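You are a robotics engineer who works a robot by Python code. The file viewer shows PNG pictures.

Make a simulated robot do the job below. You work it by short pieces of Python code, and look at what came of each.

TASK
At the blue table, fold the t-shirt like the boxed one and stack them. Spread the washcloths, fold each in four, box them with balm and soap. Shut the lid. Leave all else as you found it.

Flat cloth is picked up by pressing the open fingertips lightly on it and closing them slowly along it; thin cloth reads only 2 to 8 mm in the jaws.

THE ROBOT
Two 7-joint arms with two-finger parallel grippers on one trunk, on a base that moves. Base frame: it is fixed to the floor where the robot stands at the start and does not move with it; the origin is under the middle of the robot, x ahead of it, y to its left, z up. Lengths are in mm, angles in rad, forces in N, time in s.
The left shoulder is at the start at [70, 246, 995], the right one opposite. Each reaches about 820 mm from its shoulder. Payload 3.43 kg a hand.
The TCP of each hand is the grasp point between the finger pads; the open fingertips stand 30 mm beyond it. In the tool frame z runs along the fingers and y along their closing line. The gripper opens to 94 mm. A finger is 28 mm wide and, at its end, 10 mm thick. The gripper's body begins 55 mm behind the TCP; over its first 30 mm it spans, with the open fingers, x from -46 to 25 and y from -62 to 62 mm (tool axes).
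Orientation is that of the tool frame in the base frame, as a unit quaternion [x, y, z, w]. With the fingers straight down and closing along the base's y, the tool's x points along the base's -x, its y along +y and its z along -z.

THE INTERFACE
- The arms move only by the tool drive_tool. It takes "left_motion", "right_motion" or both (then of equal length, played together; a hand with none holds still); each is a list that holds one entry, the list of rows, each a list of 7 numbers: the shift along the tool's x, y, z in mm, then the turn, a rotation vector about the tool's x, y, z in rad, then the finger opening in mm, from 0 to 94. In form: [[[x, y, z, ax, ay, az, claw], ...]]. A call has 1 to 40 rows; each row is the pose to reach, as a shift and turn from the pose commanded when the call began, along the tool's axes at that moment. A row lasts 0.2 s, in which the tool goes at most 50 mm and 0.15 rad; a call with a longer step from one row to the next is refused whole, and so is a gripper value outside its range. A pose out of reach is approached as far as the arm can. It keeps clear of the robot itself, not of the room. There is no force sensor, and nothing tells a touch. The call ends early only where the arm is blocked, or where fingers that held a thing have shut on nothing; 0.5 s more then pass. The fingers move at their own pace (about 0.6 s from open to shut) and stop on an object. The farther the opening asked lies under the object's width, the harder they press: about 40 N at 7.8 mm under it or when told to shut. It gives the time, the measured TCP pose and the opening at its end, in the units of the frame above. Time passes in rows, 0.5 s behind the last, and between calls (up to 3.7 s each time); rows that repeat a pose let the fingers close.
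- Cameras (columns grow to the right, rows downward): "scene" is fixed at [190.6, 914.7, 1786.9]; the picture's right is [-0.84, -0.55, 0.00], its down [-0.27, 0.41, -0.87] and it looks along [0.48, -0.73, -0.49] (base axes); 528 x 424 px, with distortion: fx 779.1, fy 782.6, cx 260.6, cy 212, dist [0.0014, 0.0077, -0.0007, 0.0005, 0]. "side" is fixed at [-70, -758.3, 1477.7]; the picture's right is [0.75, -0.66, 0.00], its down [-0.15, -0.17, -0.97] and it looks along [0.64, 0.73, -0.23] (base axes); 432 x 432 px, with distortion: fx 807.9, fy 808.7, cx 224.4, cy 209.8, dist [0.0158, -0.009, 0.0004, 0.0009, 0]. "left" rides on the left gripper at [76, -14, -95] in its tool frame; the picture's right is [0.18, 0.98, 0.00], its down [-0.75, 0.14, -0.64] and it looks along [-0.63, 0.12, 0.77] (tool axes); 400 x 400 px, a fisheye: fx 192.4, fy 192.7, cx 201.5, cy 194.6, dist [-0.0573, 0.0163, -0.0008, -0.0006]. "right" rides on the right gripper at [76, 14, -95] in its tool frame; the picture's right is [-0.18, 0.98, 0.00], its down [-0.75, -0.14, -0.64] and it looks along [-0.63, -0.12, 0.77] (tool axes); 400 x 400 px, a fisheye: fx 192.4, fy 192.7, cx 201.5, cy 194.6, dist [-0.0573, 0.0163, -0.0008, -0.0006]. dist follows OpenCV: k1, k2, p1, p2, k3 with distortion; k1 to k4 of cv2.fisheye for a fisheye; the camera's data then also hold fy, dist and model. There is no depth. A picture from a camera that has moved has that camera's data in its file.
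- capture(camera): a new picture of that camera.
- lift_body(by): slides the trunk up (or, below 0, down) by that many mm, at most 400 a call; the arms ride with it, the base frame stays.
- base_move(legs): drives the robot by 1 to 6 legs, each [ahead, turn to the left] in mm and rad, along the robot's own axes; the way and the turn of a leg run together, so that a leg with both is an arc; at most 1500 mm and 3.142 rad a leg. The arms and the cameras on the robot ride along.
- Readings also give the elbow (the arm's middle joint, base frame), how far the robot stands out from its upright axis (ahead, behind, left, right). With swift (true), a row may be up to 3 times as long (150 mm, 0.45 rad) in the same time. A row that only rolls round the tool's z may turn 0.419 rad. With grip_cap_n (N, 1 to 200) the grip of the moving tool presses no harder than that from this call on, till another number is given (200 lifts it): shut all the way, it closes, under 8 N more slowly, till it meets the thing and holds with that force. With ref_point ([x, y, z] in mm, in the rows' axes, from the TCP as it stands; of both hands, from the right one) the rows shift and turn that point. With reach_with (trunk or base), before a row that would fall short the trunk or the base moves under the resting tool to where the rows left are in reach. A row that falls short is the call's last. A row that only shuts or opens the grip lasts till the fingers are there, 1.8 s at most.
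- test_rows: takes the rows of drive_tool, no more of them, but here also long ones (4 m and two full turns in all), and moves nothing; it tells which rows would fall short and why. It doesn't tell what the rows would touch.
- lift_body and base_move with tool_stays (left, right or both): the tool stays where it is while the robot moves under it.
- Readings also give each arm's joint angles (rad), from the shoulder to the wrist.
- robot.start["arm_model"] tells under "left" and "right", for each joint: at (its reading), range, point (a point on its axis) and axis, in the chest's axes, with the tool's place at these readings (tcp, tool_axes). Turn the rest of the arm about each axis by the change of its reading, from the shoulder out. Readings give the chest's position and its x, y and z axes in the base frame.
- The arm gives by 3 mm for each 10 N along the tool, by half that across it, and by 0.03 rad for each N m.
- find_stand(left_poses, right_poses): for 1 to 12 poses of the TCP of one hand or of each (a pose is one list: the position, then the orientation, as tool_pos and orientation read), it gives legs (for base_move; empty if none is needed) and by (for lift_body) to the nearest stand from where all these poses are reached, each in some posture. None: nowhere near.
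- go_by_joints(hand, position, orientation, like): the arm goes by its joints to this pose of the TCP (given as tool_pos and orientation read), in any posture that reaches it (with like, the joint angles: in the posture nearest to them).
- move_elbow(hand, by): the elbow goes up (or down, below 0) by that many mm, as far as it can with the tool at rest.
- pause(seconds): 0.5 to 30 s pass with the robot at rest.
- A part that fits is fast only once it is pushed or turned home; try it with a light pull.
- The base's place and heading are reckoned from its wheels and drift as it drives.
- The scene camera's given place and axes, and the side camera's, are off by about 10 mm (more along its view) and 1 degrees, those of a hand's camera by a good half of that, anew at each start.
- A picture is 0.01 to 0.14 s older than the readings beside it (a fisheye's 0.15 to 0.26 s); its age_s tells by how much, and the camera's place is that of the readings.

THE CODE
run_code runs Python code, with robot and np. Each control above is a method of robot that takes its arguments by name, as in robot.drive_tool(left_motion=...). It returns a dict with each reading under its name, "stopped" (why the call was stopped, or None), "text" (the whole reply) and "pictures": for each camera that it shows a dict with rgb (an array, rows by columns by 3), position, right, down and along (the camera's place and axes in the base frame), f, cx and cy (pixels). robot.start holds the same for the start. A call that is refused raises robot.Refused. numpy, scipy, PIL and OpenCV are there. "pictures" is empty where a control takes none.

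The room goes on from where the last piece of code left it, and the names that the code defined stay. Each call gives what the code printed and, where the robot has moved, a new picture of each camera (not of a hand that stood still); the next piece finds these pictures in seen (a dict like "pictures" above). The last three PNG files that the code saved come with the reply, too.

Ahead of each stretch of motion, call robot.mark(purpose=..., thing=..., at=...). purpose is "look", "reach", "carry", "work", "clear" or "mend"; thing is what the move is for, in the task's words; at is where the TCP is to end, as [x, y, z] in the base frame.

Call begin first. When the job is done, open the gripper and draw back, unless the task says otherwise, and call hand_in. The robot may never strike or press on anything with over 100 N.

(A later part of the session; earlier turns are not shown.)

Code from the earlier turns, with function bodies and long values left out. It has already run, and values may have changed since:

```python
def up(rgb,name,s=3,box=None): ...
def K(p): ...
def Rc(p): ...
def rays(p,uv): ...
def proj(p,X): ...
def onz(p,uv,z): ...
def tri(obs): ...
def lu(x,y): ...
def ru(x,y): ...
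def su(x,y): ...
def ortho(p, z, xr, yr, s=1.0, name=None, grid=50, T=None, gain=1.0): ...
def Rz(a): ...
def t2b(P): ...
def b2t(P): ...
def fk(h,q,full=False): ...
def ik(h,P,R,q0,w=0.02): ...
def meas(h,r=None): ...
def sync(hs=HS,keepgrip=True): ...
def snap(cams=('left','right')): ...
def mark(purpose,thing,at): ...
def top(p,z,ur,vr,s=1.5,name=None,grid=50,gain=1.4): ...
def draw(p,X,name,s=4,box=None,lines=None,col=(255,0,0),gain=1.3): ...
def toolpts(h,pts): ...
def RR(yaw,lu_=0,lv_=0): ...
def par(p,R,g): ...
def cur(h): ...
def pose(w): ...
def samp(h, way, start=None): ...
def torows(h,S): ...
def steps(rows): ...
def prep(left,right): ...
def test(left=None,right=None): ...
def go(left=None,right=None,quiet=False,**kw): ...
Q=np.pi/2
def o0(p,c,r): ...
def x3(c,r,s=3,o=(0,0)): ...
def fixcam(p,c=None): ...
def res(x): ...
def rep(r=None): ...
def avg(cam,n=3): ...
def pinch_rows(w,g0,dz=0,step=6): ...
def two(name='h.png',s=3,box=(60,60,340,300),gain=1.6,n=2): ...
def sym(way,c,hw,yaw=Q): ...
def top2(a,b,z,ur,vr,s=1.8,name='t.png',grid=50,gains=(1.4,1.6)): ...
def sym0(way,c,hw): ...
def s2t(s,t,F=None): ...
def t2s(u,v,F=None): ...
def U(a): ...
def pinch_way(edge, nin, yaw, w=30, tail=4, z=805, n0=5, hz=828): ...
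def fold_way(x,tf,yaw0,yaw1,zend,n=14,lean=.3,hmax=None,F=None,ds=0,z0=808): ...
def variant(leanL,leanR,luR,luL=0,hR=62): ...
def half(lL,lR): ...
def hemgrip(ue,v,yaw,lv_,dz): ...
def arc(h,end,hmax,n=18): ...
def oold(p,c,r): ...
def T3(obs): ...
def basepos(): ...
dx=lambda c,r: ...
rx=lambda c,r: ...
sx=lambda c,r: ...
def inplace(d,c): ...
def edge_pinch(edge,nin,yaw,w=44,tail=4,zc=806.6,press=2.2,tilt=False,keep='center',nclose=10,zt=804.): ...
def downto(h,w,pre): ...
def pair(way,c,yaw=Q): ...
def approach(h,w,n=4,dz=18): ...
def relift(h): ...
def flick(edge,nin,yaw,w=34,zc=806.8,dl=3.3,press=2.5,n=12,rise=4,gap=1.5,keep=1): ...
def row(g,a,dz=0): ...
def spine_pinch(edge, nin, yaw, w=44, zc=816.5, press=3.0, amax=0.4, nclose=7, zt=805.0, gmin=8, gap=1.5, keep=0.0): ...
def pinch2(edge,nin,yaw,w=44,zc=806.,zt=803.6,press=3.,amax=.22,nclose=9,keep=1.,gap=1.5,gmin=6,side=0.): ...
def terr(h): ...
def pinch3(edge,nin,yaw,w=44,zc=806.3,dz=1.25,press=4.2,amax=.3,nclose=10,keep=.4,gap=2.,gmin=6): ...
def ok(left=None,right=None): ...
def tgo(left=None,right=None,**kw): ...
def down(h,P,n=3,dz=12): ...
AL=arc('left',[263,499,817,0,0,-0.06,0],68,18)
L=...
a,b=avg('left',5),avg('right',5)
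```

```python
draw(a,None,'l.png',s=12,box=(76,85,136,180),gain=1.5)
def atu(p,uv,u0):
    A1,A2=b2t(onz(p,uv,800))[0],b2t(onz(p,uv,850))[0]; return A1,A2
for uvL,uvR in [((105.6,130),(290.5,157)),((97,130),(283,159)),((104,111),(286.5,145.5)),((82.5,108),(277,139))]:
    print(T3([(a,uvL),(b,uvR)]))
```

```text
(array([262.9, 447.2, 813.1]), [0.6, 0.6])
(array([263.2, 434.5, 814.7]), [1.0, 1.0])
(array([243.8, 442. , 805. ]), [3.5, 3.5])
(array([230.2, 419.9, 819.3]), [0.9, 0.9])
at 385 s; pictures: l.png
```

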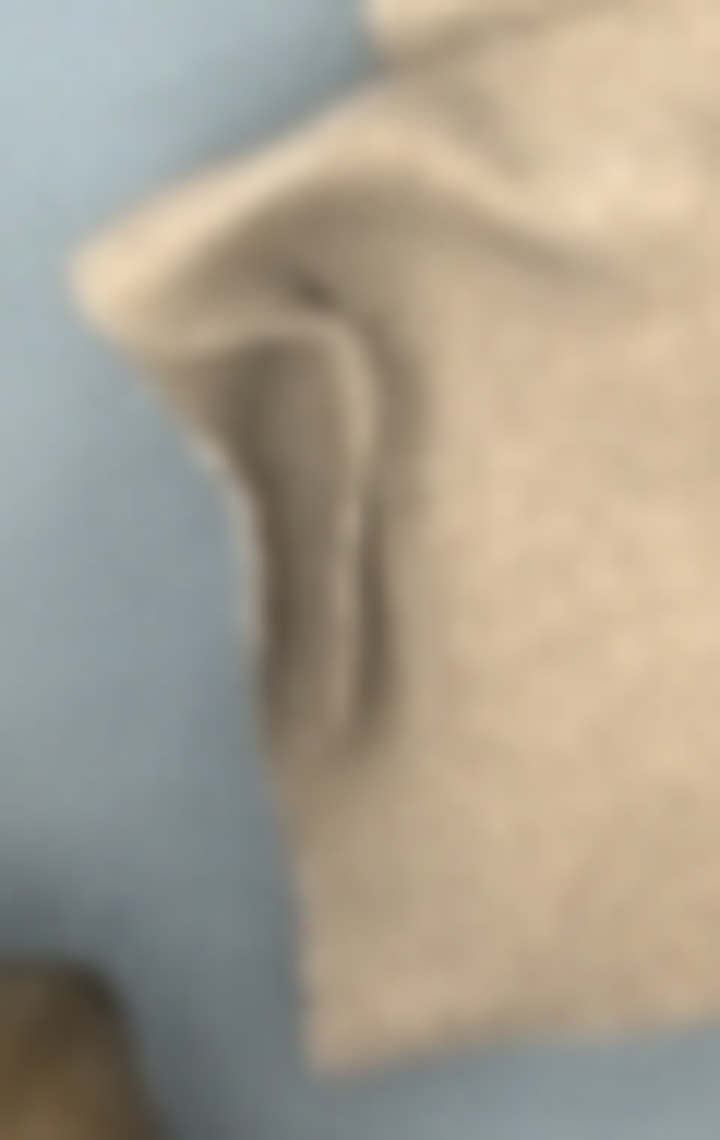

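```python
P3=pinch3((259,427),(0,1),0,w=31,zc=810.4,dz=4.8,press=1.2,nclose=6,keep=.6,amax=.16)
print(np.round(P3[[0,3,-1]],2))
w=P3[0].copy(); w[2]+=22
SR=np.vstack([samp('right',[(4,[240,400,880,0.05,0,.05,36]),(4,w),(3,P3[0])]),P3])
L=[(9,[235,700,920,-.4,0.03,0,34])]
mark('mend','cream washcloth',[259,448,835])
if tgo(L,SR):
    b=avg('right',3); draw(b,None,'r.png',s=4,box=(120,60,360,260),gain=1.7)
```

```text
[[259.  440.5 807.3   0.    0.    0.1  31. ]
 [259.  445.1 808.    0.    0.    0.2  15.5]
 [259.  448.  808.9   0.    0.    0.2   0. ]]
t 389.2 stopped None base [203.7, 203.0, 0.232] chest z 1194.7
  left tip [234.8 700.  920.8] err [-0.3  0.1  0.8] rerr 0.004 g 34.4 q [1.52, 0.97, 1.45, 2.1, -1.19, -1.71, 1.26]
  right tip [258.9 447.3 808.5] err [-0.1 -0.7 -0.4] rerr 0.002 g 2.7 q [1.06, 0.65, 1.67, 1.79, -1.49, -1.55, 1.6]
at 389 s; pictures: scene, right, left, side, r.png
```

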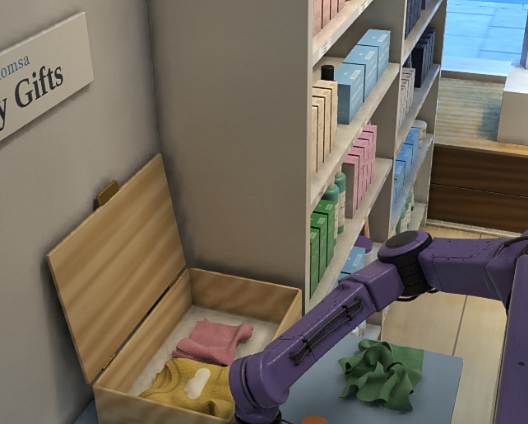

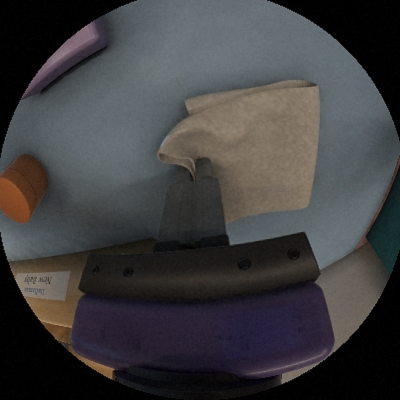

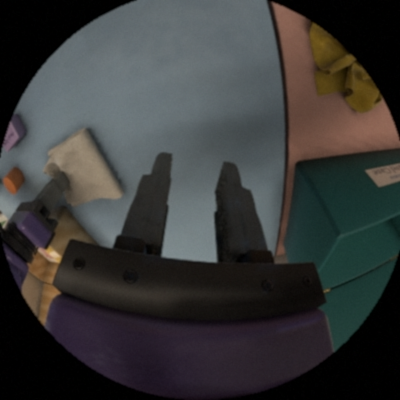

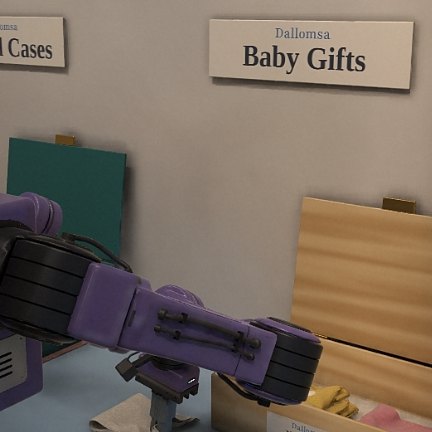

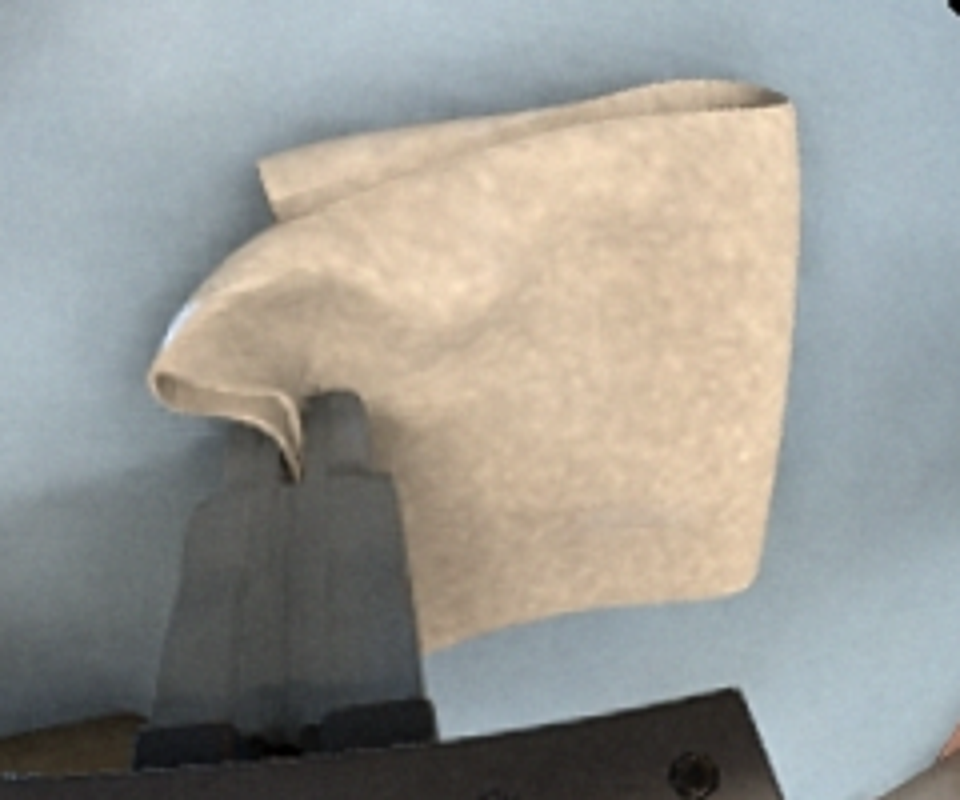

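```python
if tgo(None,[(3,[258,462,845,0,0,.16,0]),(5,[256,540,888,0,0,.12,0])]):
    a,b=avg('left',3),avg('right',3); sd=avg('side',3)
    draw(b,None,'r.png',s=4,box=(80,50,320,250),gain=1.7)
    top2(a,b,808,(170,370),(410,620),s=3.2,name='t.png',gains=(1.3,1.4))
    draw(sd,None,'d.png',s=7,box=(40,330,210,432),gain=1.6)
```

```text
t 391.3 stopped None base [203.7, 203.0, 0.232] chest z 1194.6
  left tip [235.1 699.8 920.5] err [-0.  -0.2  0.5] rerr 0.004 g 34.4 q [1.49, 0.97, 1.48, 2.1, -1.19, -1.73, 1.27]
  right tip [255.9 539.3 886.6] err [-0.1 -0.7 -1.4] rerr 0.004 g 2.7 q [1.24, 0.38, 1.67, 1.71, -1.31, -1.77, 1.88]
at 391 s; pictures: scene, right, side, r.png, t.png, d.png
```

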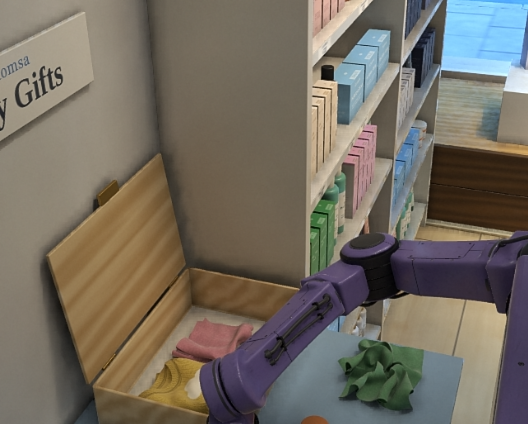

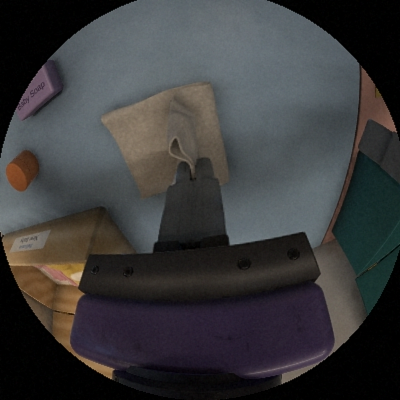

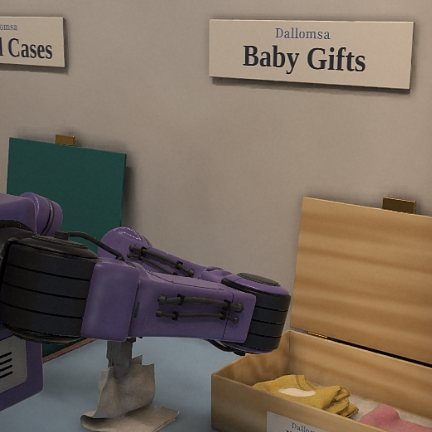

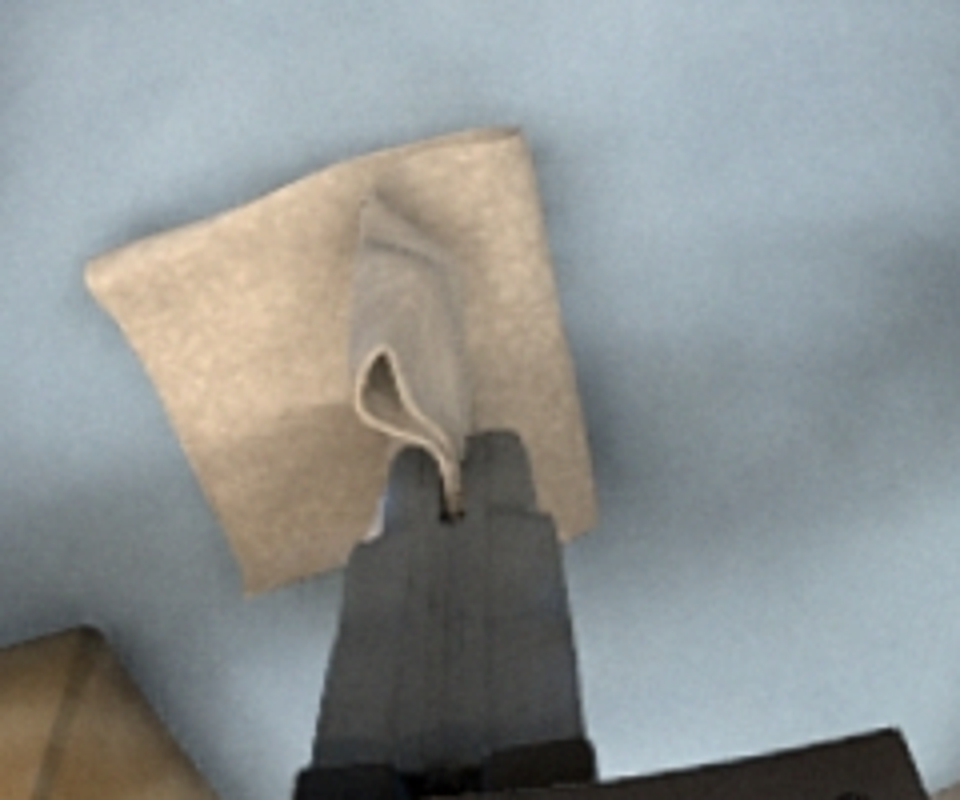

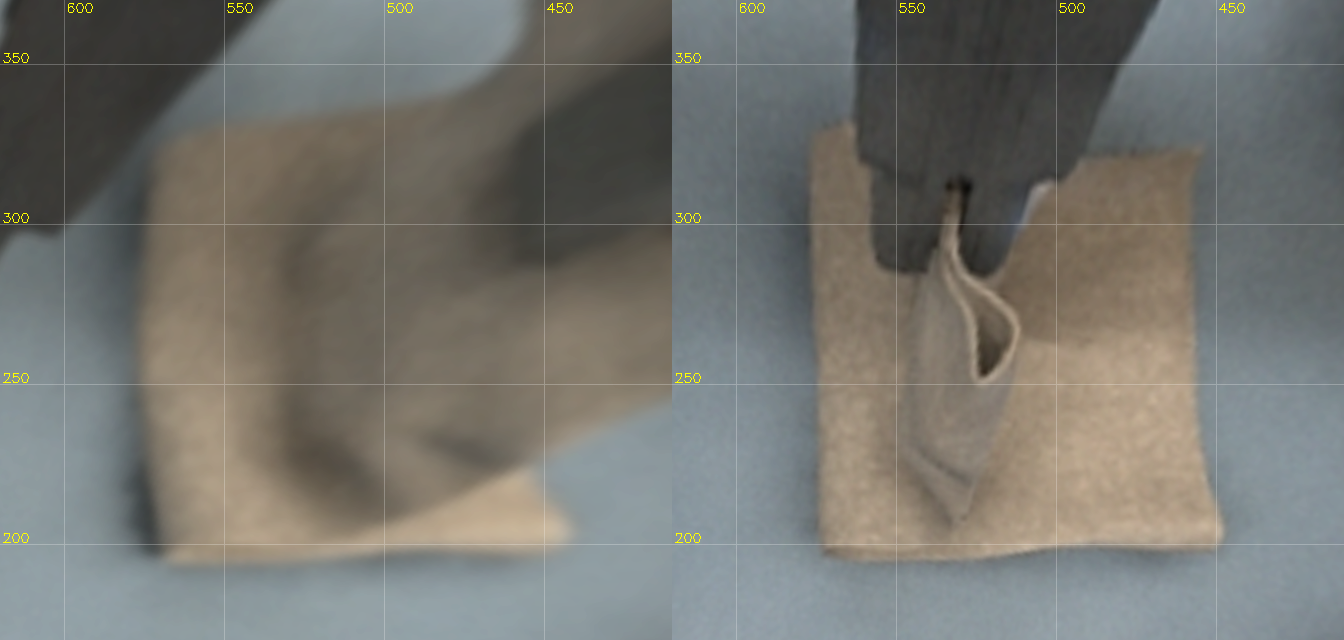

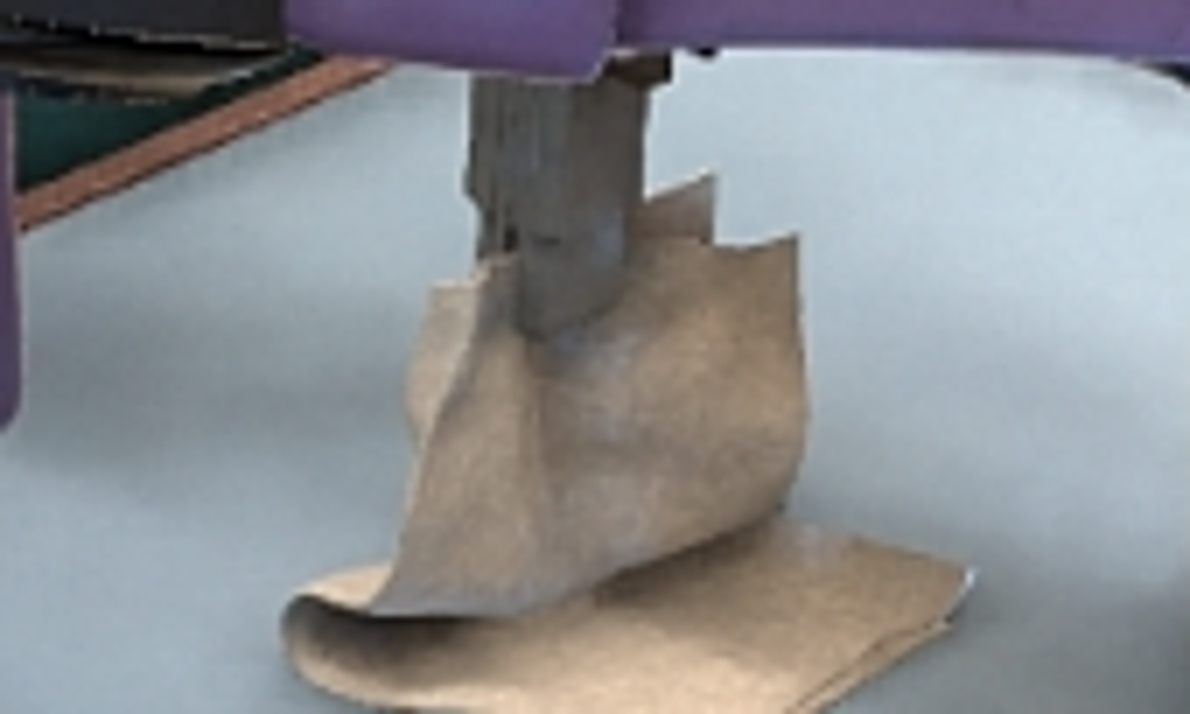

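```python
R=[(4,[256,497,860,0,0,.12,0]),(4,[256,476,817,0,0,.1,0]),(2,[256,470,816,0,0,.04,16]),(3,[256,455,816,0,0,0,20]),(3,[257,460,848,0,0,0,28]),(5,[262,548,860,0,0,-.1,44])]
if tgo(None,R):
    a,b=avg('left',3),avg('right',3); sd=avg('side',3)
    draw(b,None,'r.png',s=4,box=(50,50,290,250),gain=1.7)
    top2(a,b,812,(170,370),(410,620),s=3.2,name='t.png',gains=(1.3,1.4))
    draw(sd,None,'d.png',s=7,box=(40,330,210,432),gain=1.6)
```

```text
t 395.9 stopped None base [203.7, 203.0, 0.232] chest z 1194.5
  left tip [235.1 700.  920.5] err [0.  0.  0.5] rerr 0.004 g 34.4 q [1.49, 0.97, 1.48, 2.1, -1.19, -1.73, 1.27]
  right tip [261.9 547.8 858.6] err [-0.1 -0.  -1.4] rerr 0.005 g 42.8 q [1.28, 0.18, 1.55, 1.5, -1.25, -1.93, 1.97]
at 396 s; pictures: scene, right, side, r.png, t.png, d.png
```

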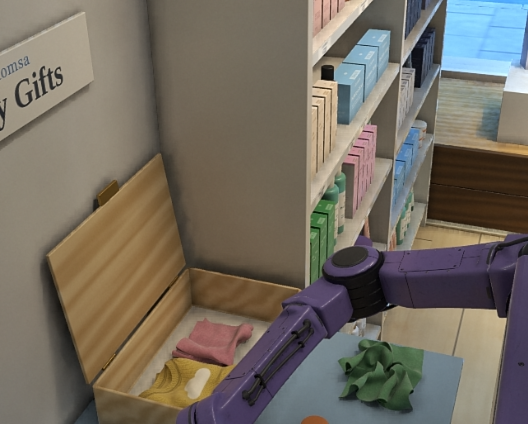

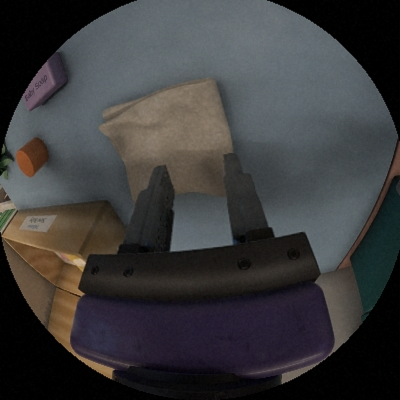

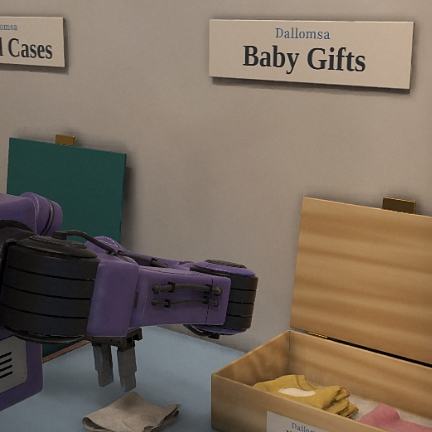

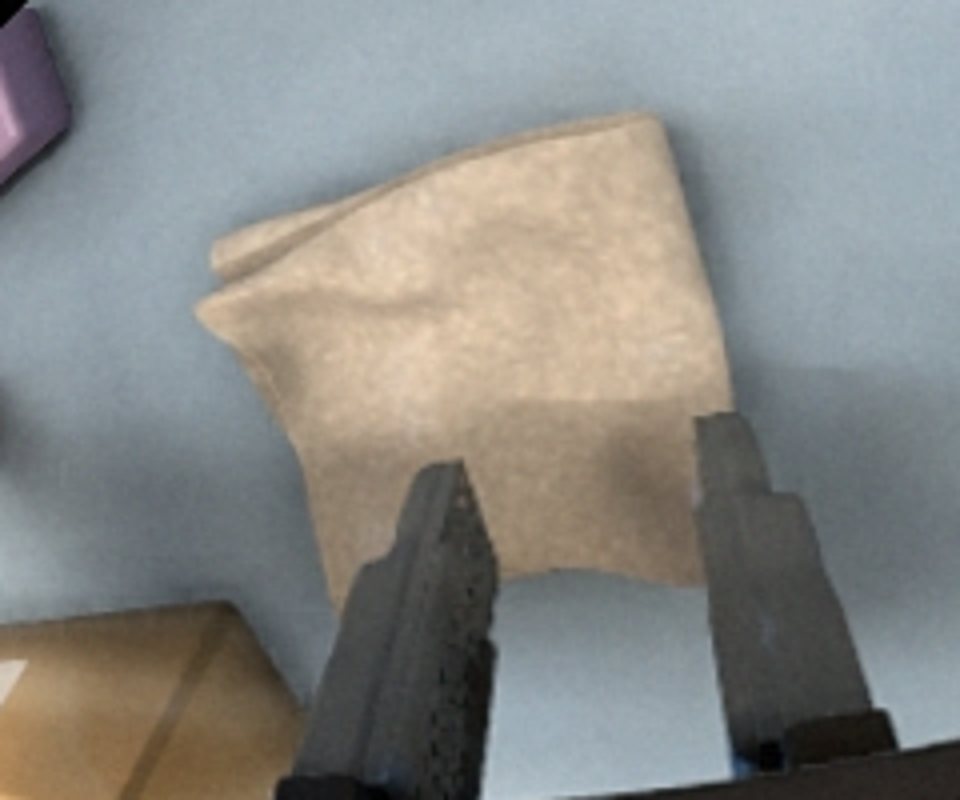

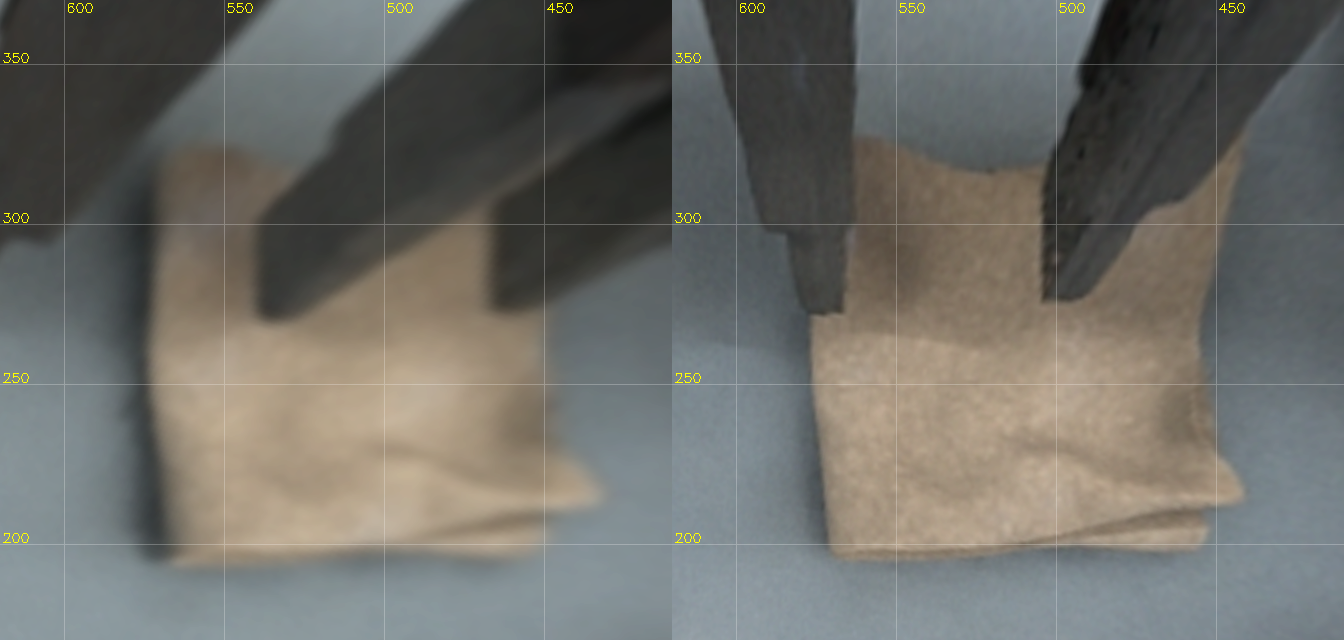

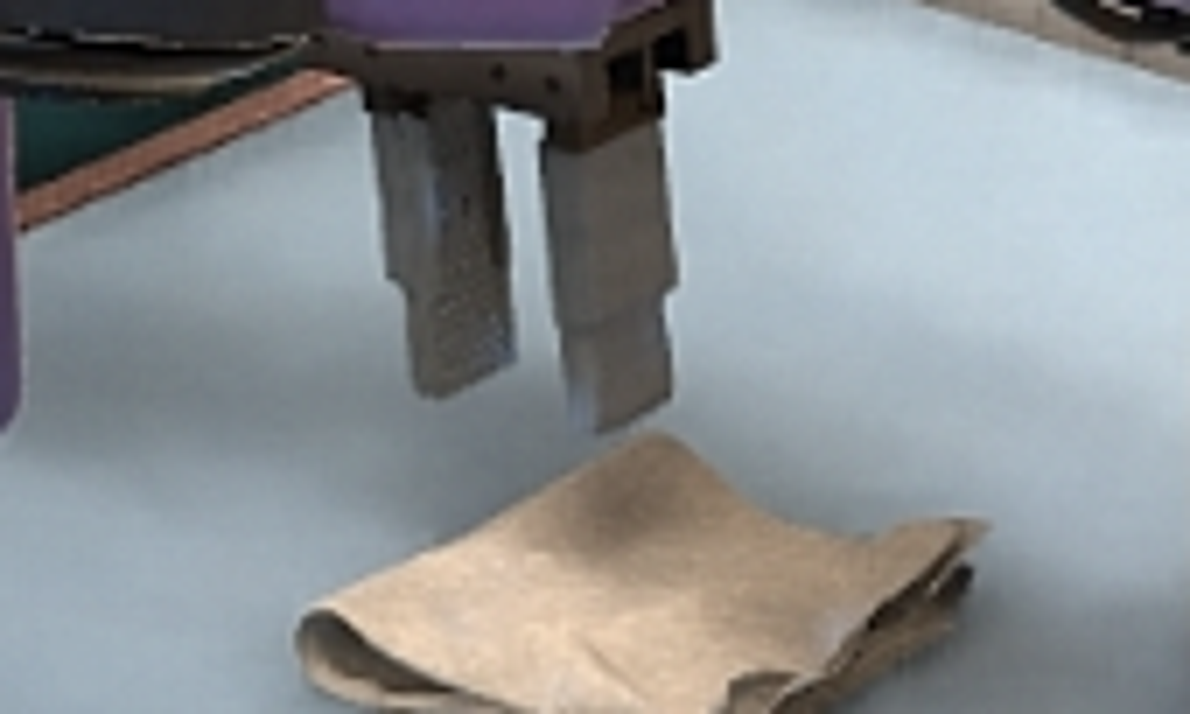

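```python
P4=pinch3((259,578),(0,-1),0,w=36,zc=810.0,dz=4.6,press=1.4,nclose=8,keep=.8,amax=.3)
w=P4[0].copy(); w[2]+=20
SR=np.vstack([samp('right',[(3,w),(3,P4[0])]),P4])
mark('reach','cream washcloth',[259,552,833])
if tgo(None,SR):
    b=avg('right',3); draw(b,None,'r.png',s=4,box=(50,50,290,250),gain=1.7)
    top2(avg('left',2),b,812,(170,370),(410,620),s=3.2,name='t.png',gains=(1.3,1.4))
```

```text
t 399.4 stopped None base [203.7, 203.0, 0.232] chest z 1195.1
  left tip [234.7 700.5 920.6] err [-0.5  0.6  0.6] rerr 0.006 g 34.4 q [1.49, 0.97, 1.48, 2.1, -1.19, -1.73, 1.27]
  right tip [258.9 553.4 808.3] err [-0.1  2.4  0.7] rerr 0.042 g 8.4 q [1.22, 0.02, 1.46, 1.28, -1.29, -1.98, 1.98]
at 399 s; pictures: scene, right, side, r.png, t.png
```

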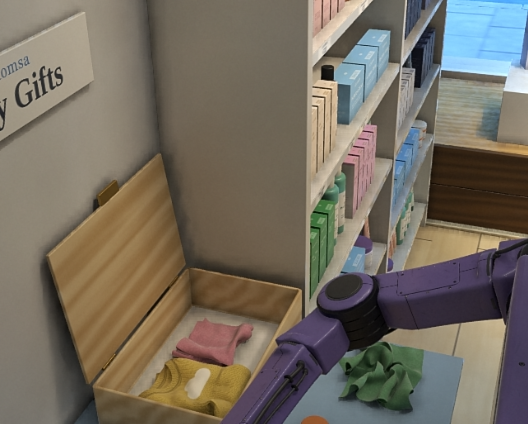

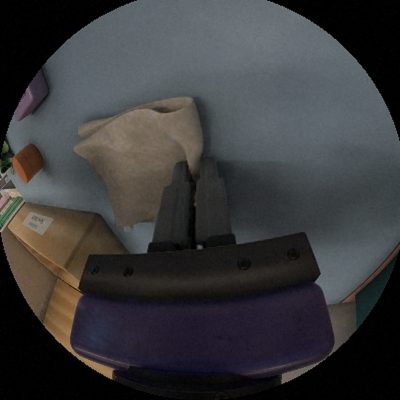

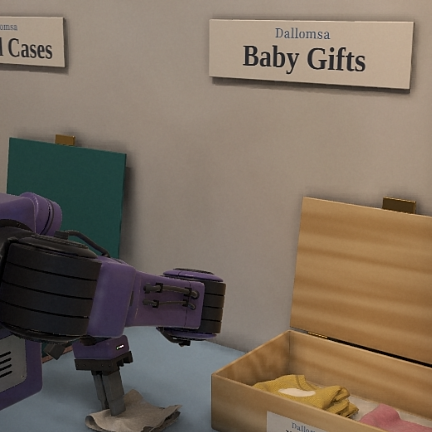

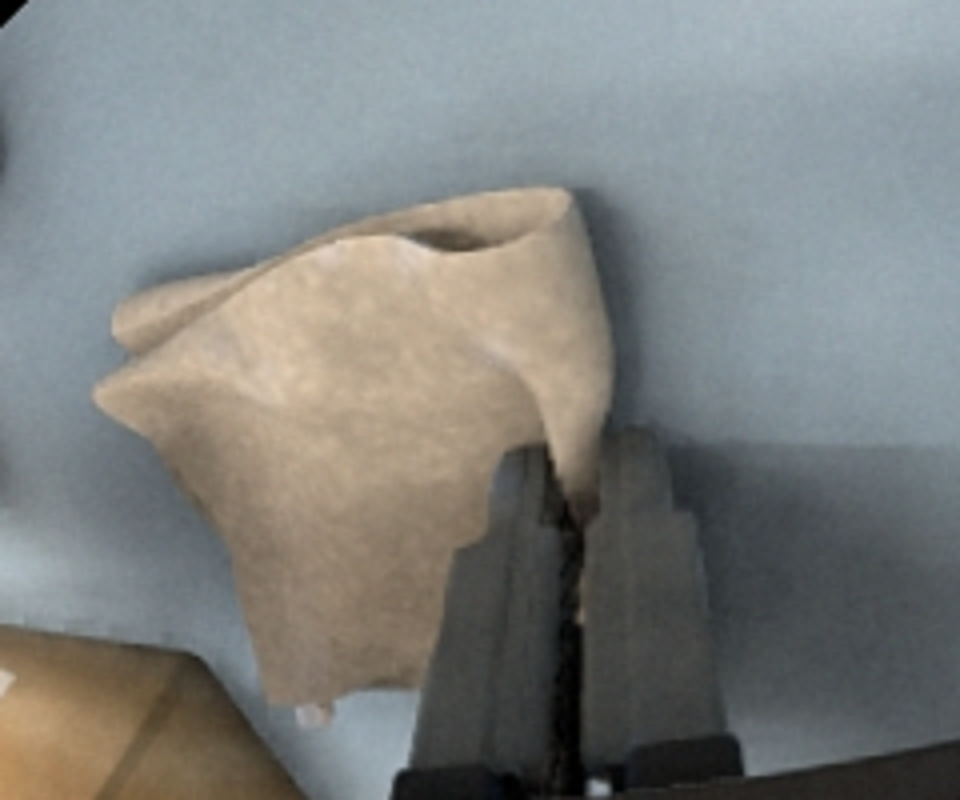

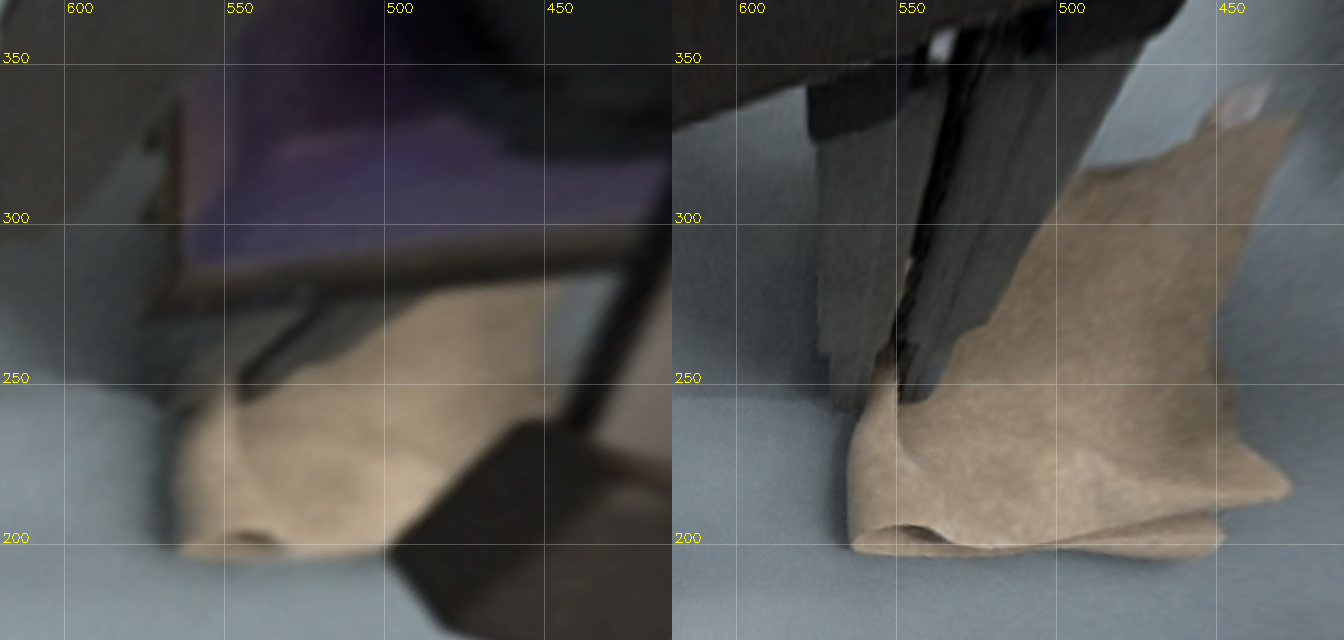

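```python
C=[(2,[259,548,826,0,0,-.28,0]),(4,[257,520,895,0.03,0,-.2,0]),(6,[255,450,1005,0.4,0.05,-.06,0]),(7,[340,290,1045,0.98,0.17,0,0]),(7,[478,148,1040,1.48,0.3,0,0]),(6,[528,123,958,Q,.36,0,0])]
mark('carry','cream washcloth',[440,123,865])
if tgo(None,C):
    b=avg('right',4); draw(b,None,'h.png',s=4,box=(80,40,320,260),gain=1.7)
    p=avg('scene',4); draw(p,None,'s.png',s=5,box=(110,230,310,400),gain=1.2)
    sd=avg('side',4); draw(sd,None,'d.png',s=7,box=(330,300,432,432),gain=1.7)
```

```text
t 406.2 stopped None base [203.7, 203.0, 0.232] chest z 1194.9
  left tip [235.2 699.8 920.5] err [ 0.1 -0.2  0.5] rerr 0.004 g 34.4 q [1.49, 0.97, 1.48, 2.1, -1.19, -1.73, 1.27]
  right tip [528.8 118.8 940.2] err [  0.8  -5.1 -17.8] rerr 0.039 g 2.2 q [1.23, 0.69, 2.13, 0.84, -1.54, -1.52, -1.04]
at 407 s; pictures: scene, right, side, h.png, s.png, d.png
```

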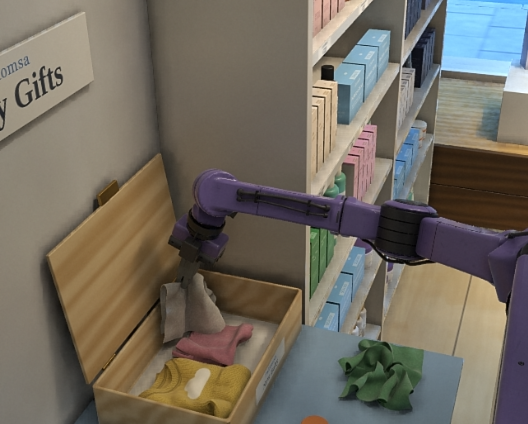

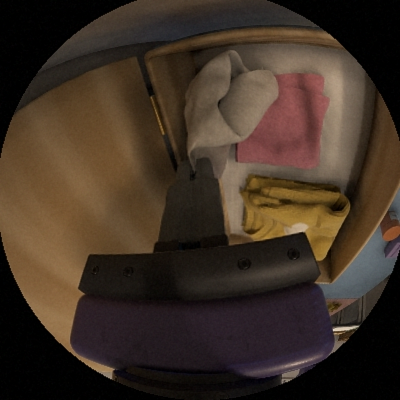

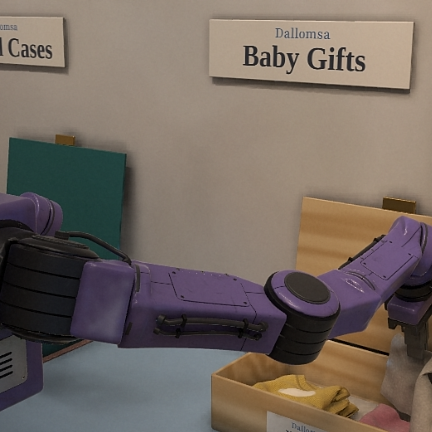

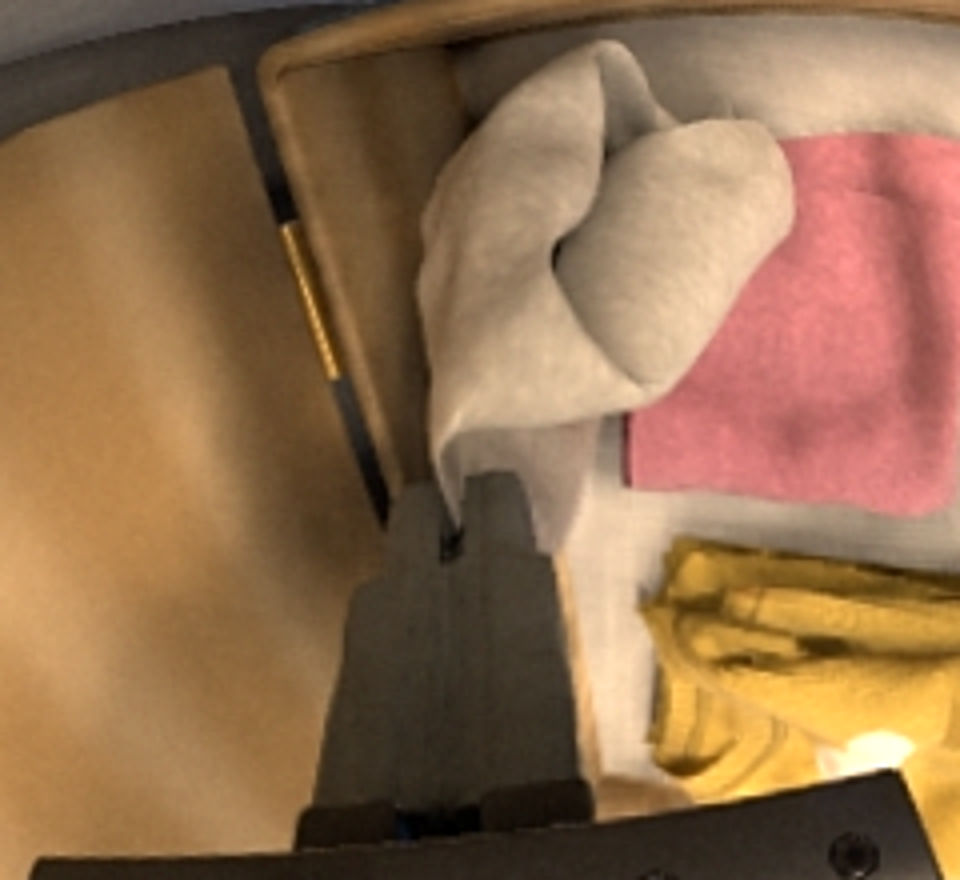

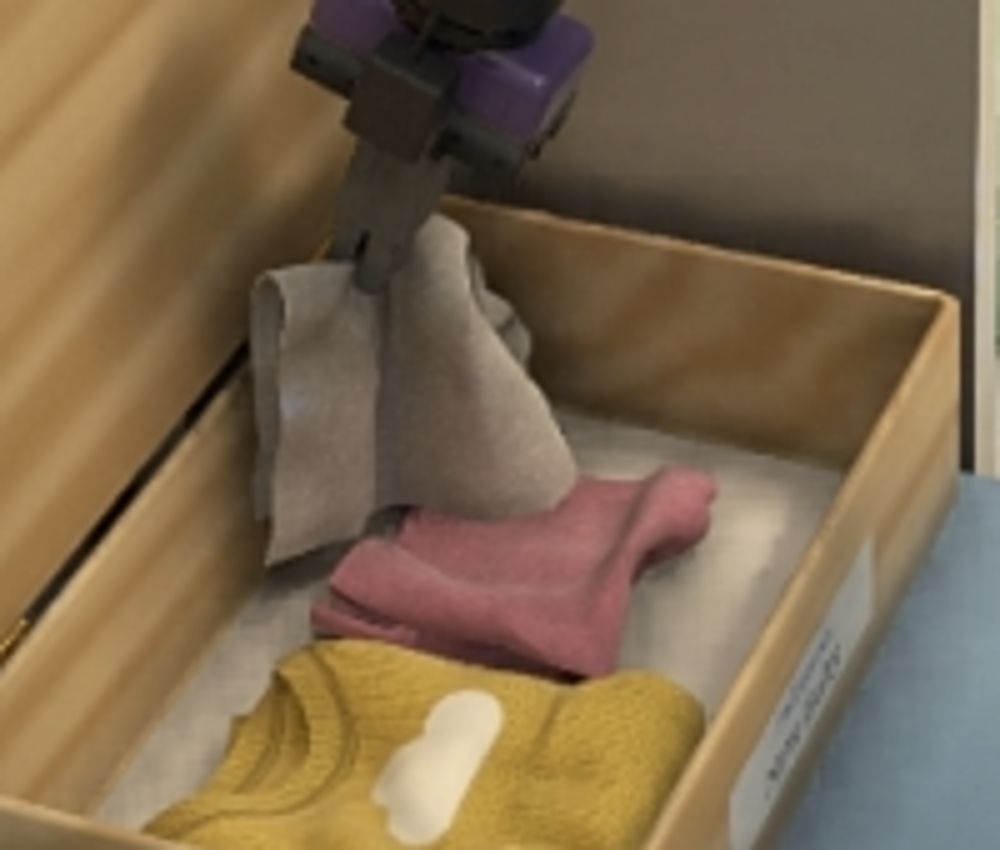

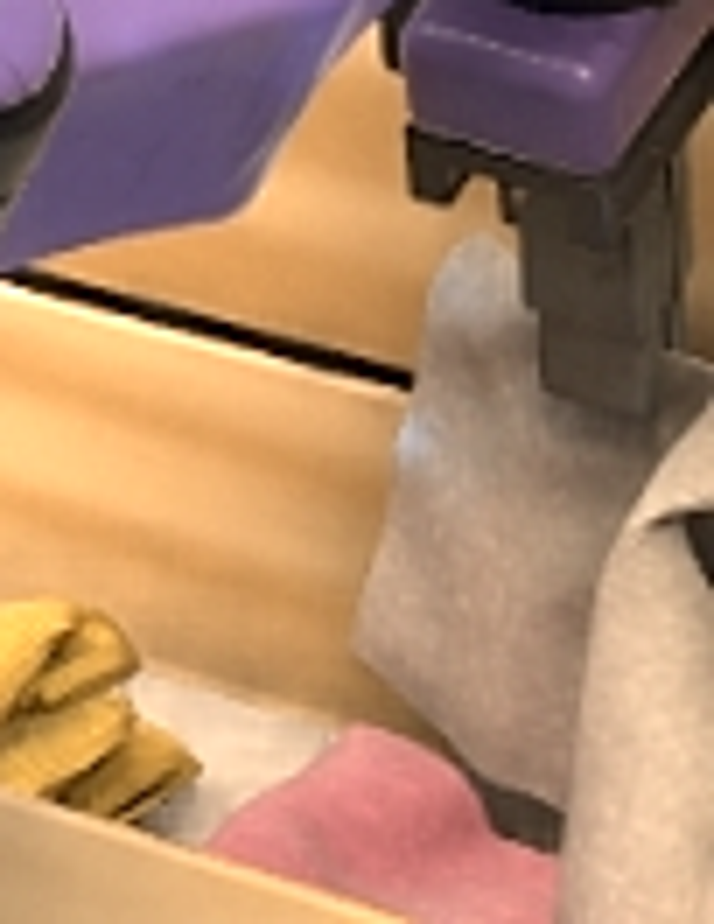

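```python
sync(['right'])
print(np.round(cur('right'),2))
C=[(5,[500,125,1050,Q,.33,0,0]),(4,[440,170,1125,Q,.25,0,0]),(8,[300,420,1120,Q,.1,0,0]),(5,[230,520,1050,Q,.05,0,0])]
mark('mend','cream washcloth',[230,520,1075])
if tgo(None,C):
    a,b=two('h.png',s=2,box=(0,0,400,400),n=3,gain=1.6)
    p=avg('scene',4); draw(p,None,'s.png',s=4,box=(110,250,360,424),gain=1.2)
    sd=avg('side',4); draw(sd,None,'d.png',s=4,box=(0,220,240,432),gain=1.7)
```

```text
[528.8 118.8 940.2   1.6   0.4   0.    0. ]
t 411.6 stopped None base [203.7, 203.0, 0.232] chest z 1194.5
  left tip [235.1 699.9 920.4] err [ 0.  -0.1  0.4] rerr 0.004 g 34.4 q [1.49, 0.97, 1.48, 2.1, -1.19, -1.73, 1.27]
  right tip [ 229.4  519.8 1050.1] err [-0.6 -0.1  0.1] rerr 0.004 g 2.2 q [1.62, 0.39, 1.72, 1.85, -0.8, -2.12, 0.64]
at 414 s; pictures: scene, right, side, h.png, s.png, d.png
```

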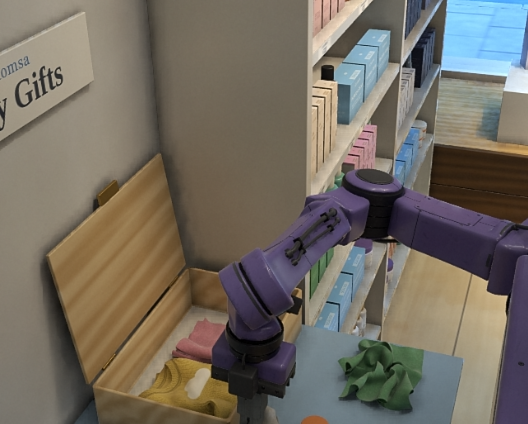

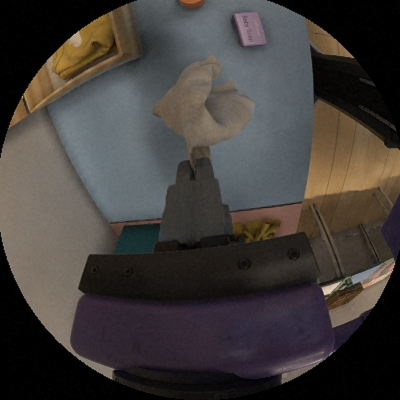

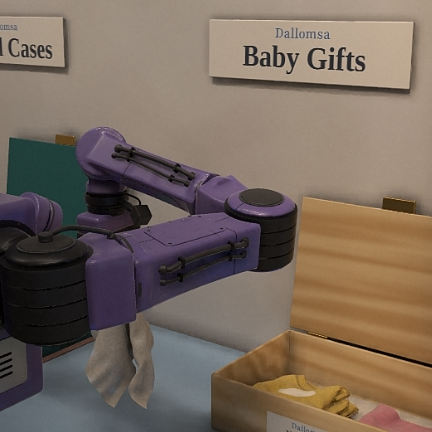

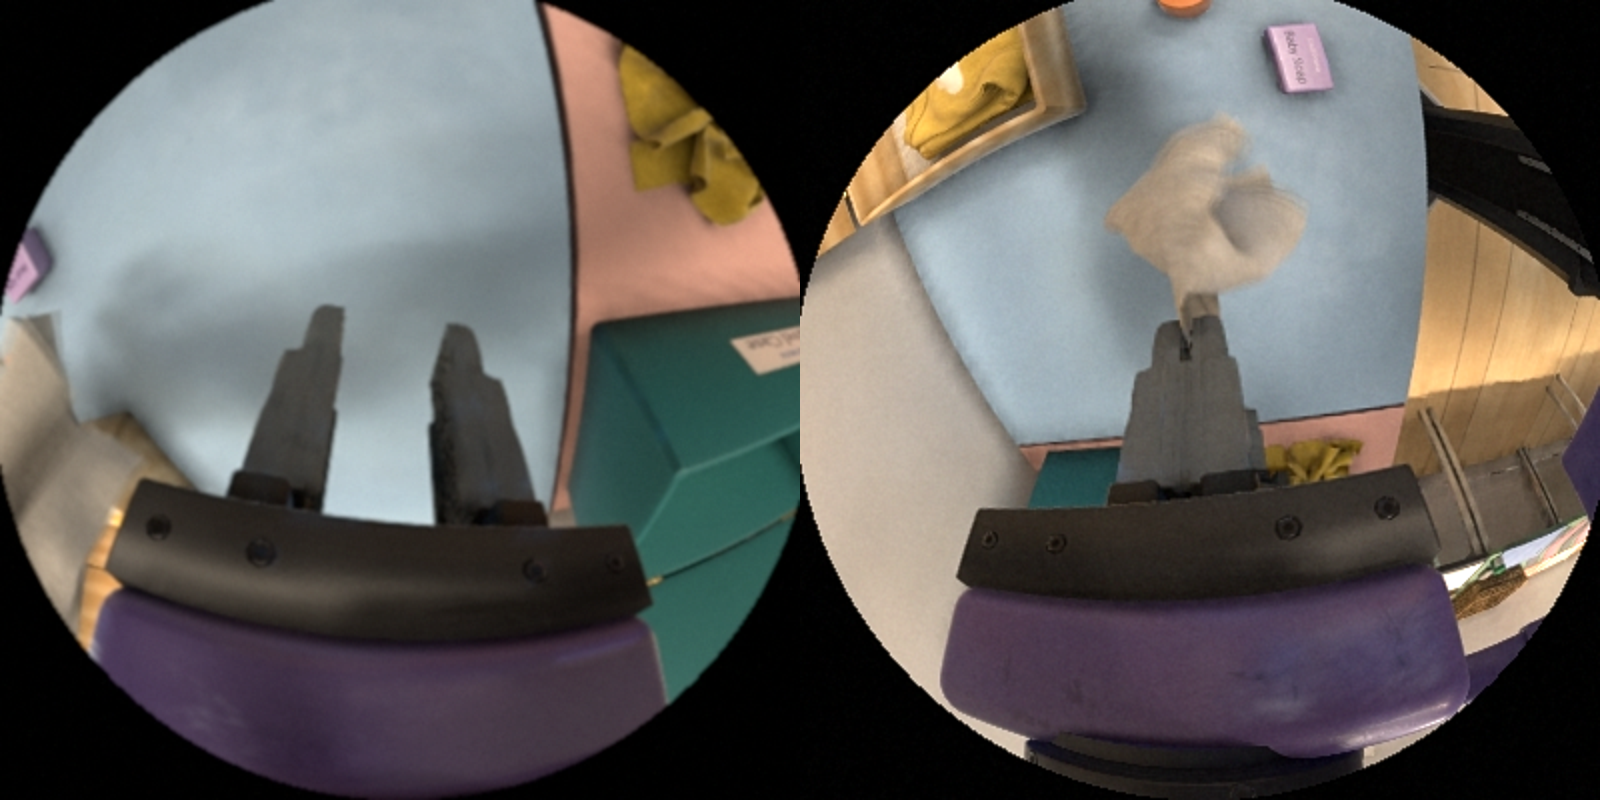

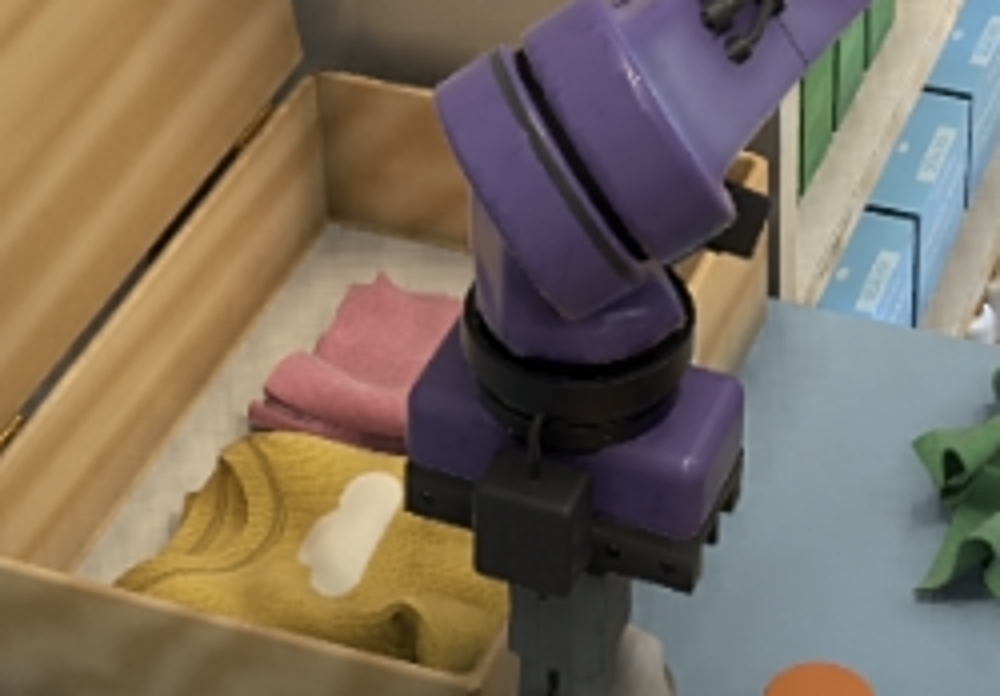

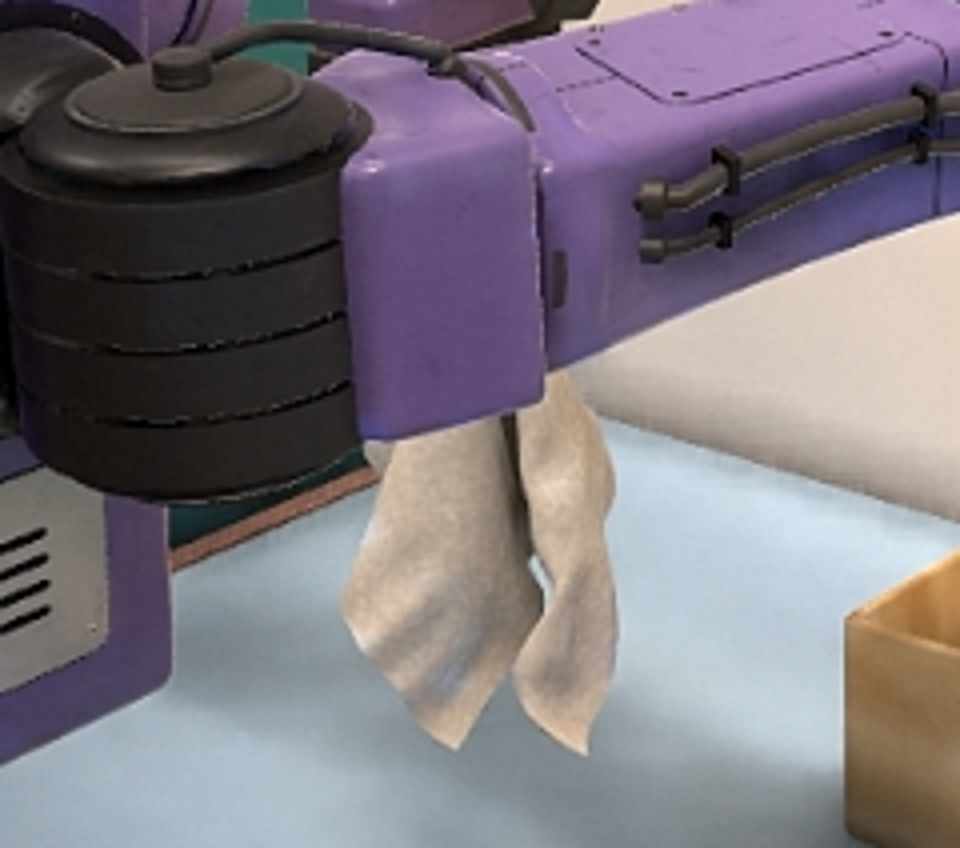

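```python
R=[(8,[190,545,1062,.8,.03,0,0]),(8,[165,560,1040,0.12,0.02,0,0]),(3,[185,562,995,0.1,0.02,0,0]),(5,[270,564,905,0.08,0.05,0,0]),(5,[345,565,828,0.05,0.1,0,0])]
L=[(8,[200,760,935,-1.0,0.06,0,38]),(8,[185,765,930,-1.4,0.08,0,42])]
if tgo(L,R):
    a,b=two('h.png',s=2,box=(0,0,400,400),n=3,gain=1.6)
    top2(a,b,806,(70,420),(420,720),s=2.2,name='t.png',gains=(1.3,1.4))
    sd=avg('side',4); draw(sd,None,'d.png',s=6,box=(20,320,220,432),gain=1.7)
```

```text
t 420.0 stopped None base [203.7, 203.0, 0.232] chest z 1192.6
  left tip [184.9 764.8 930.3] err [-0.1 -0.2  0.3] rerr 0.005 g 40.4 q [1.46, 1.31, 1.51, 2.36, -1.25, -1.72, 0.18]
  right tip [343.6 564.8 827.4] err [-1.3 -0.3 -0.6] rerr 0.007 g 2.2 q [1.47, 0.06, 1.25, 1.19, -1.24, -1.41, 1.54]
at 420 s; pictures: scene, right, left, side, h.png, t.png, d.png
```

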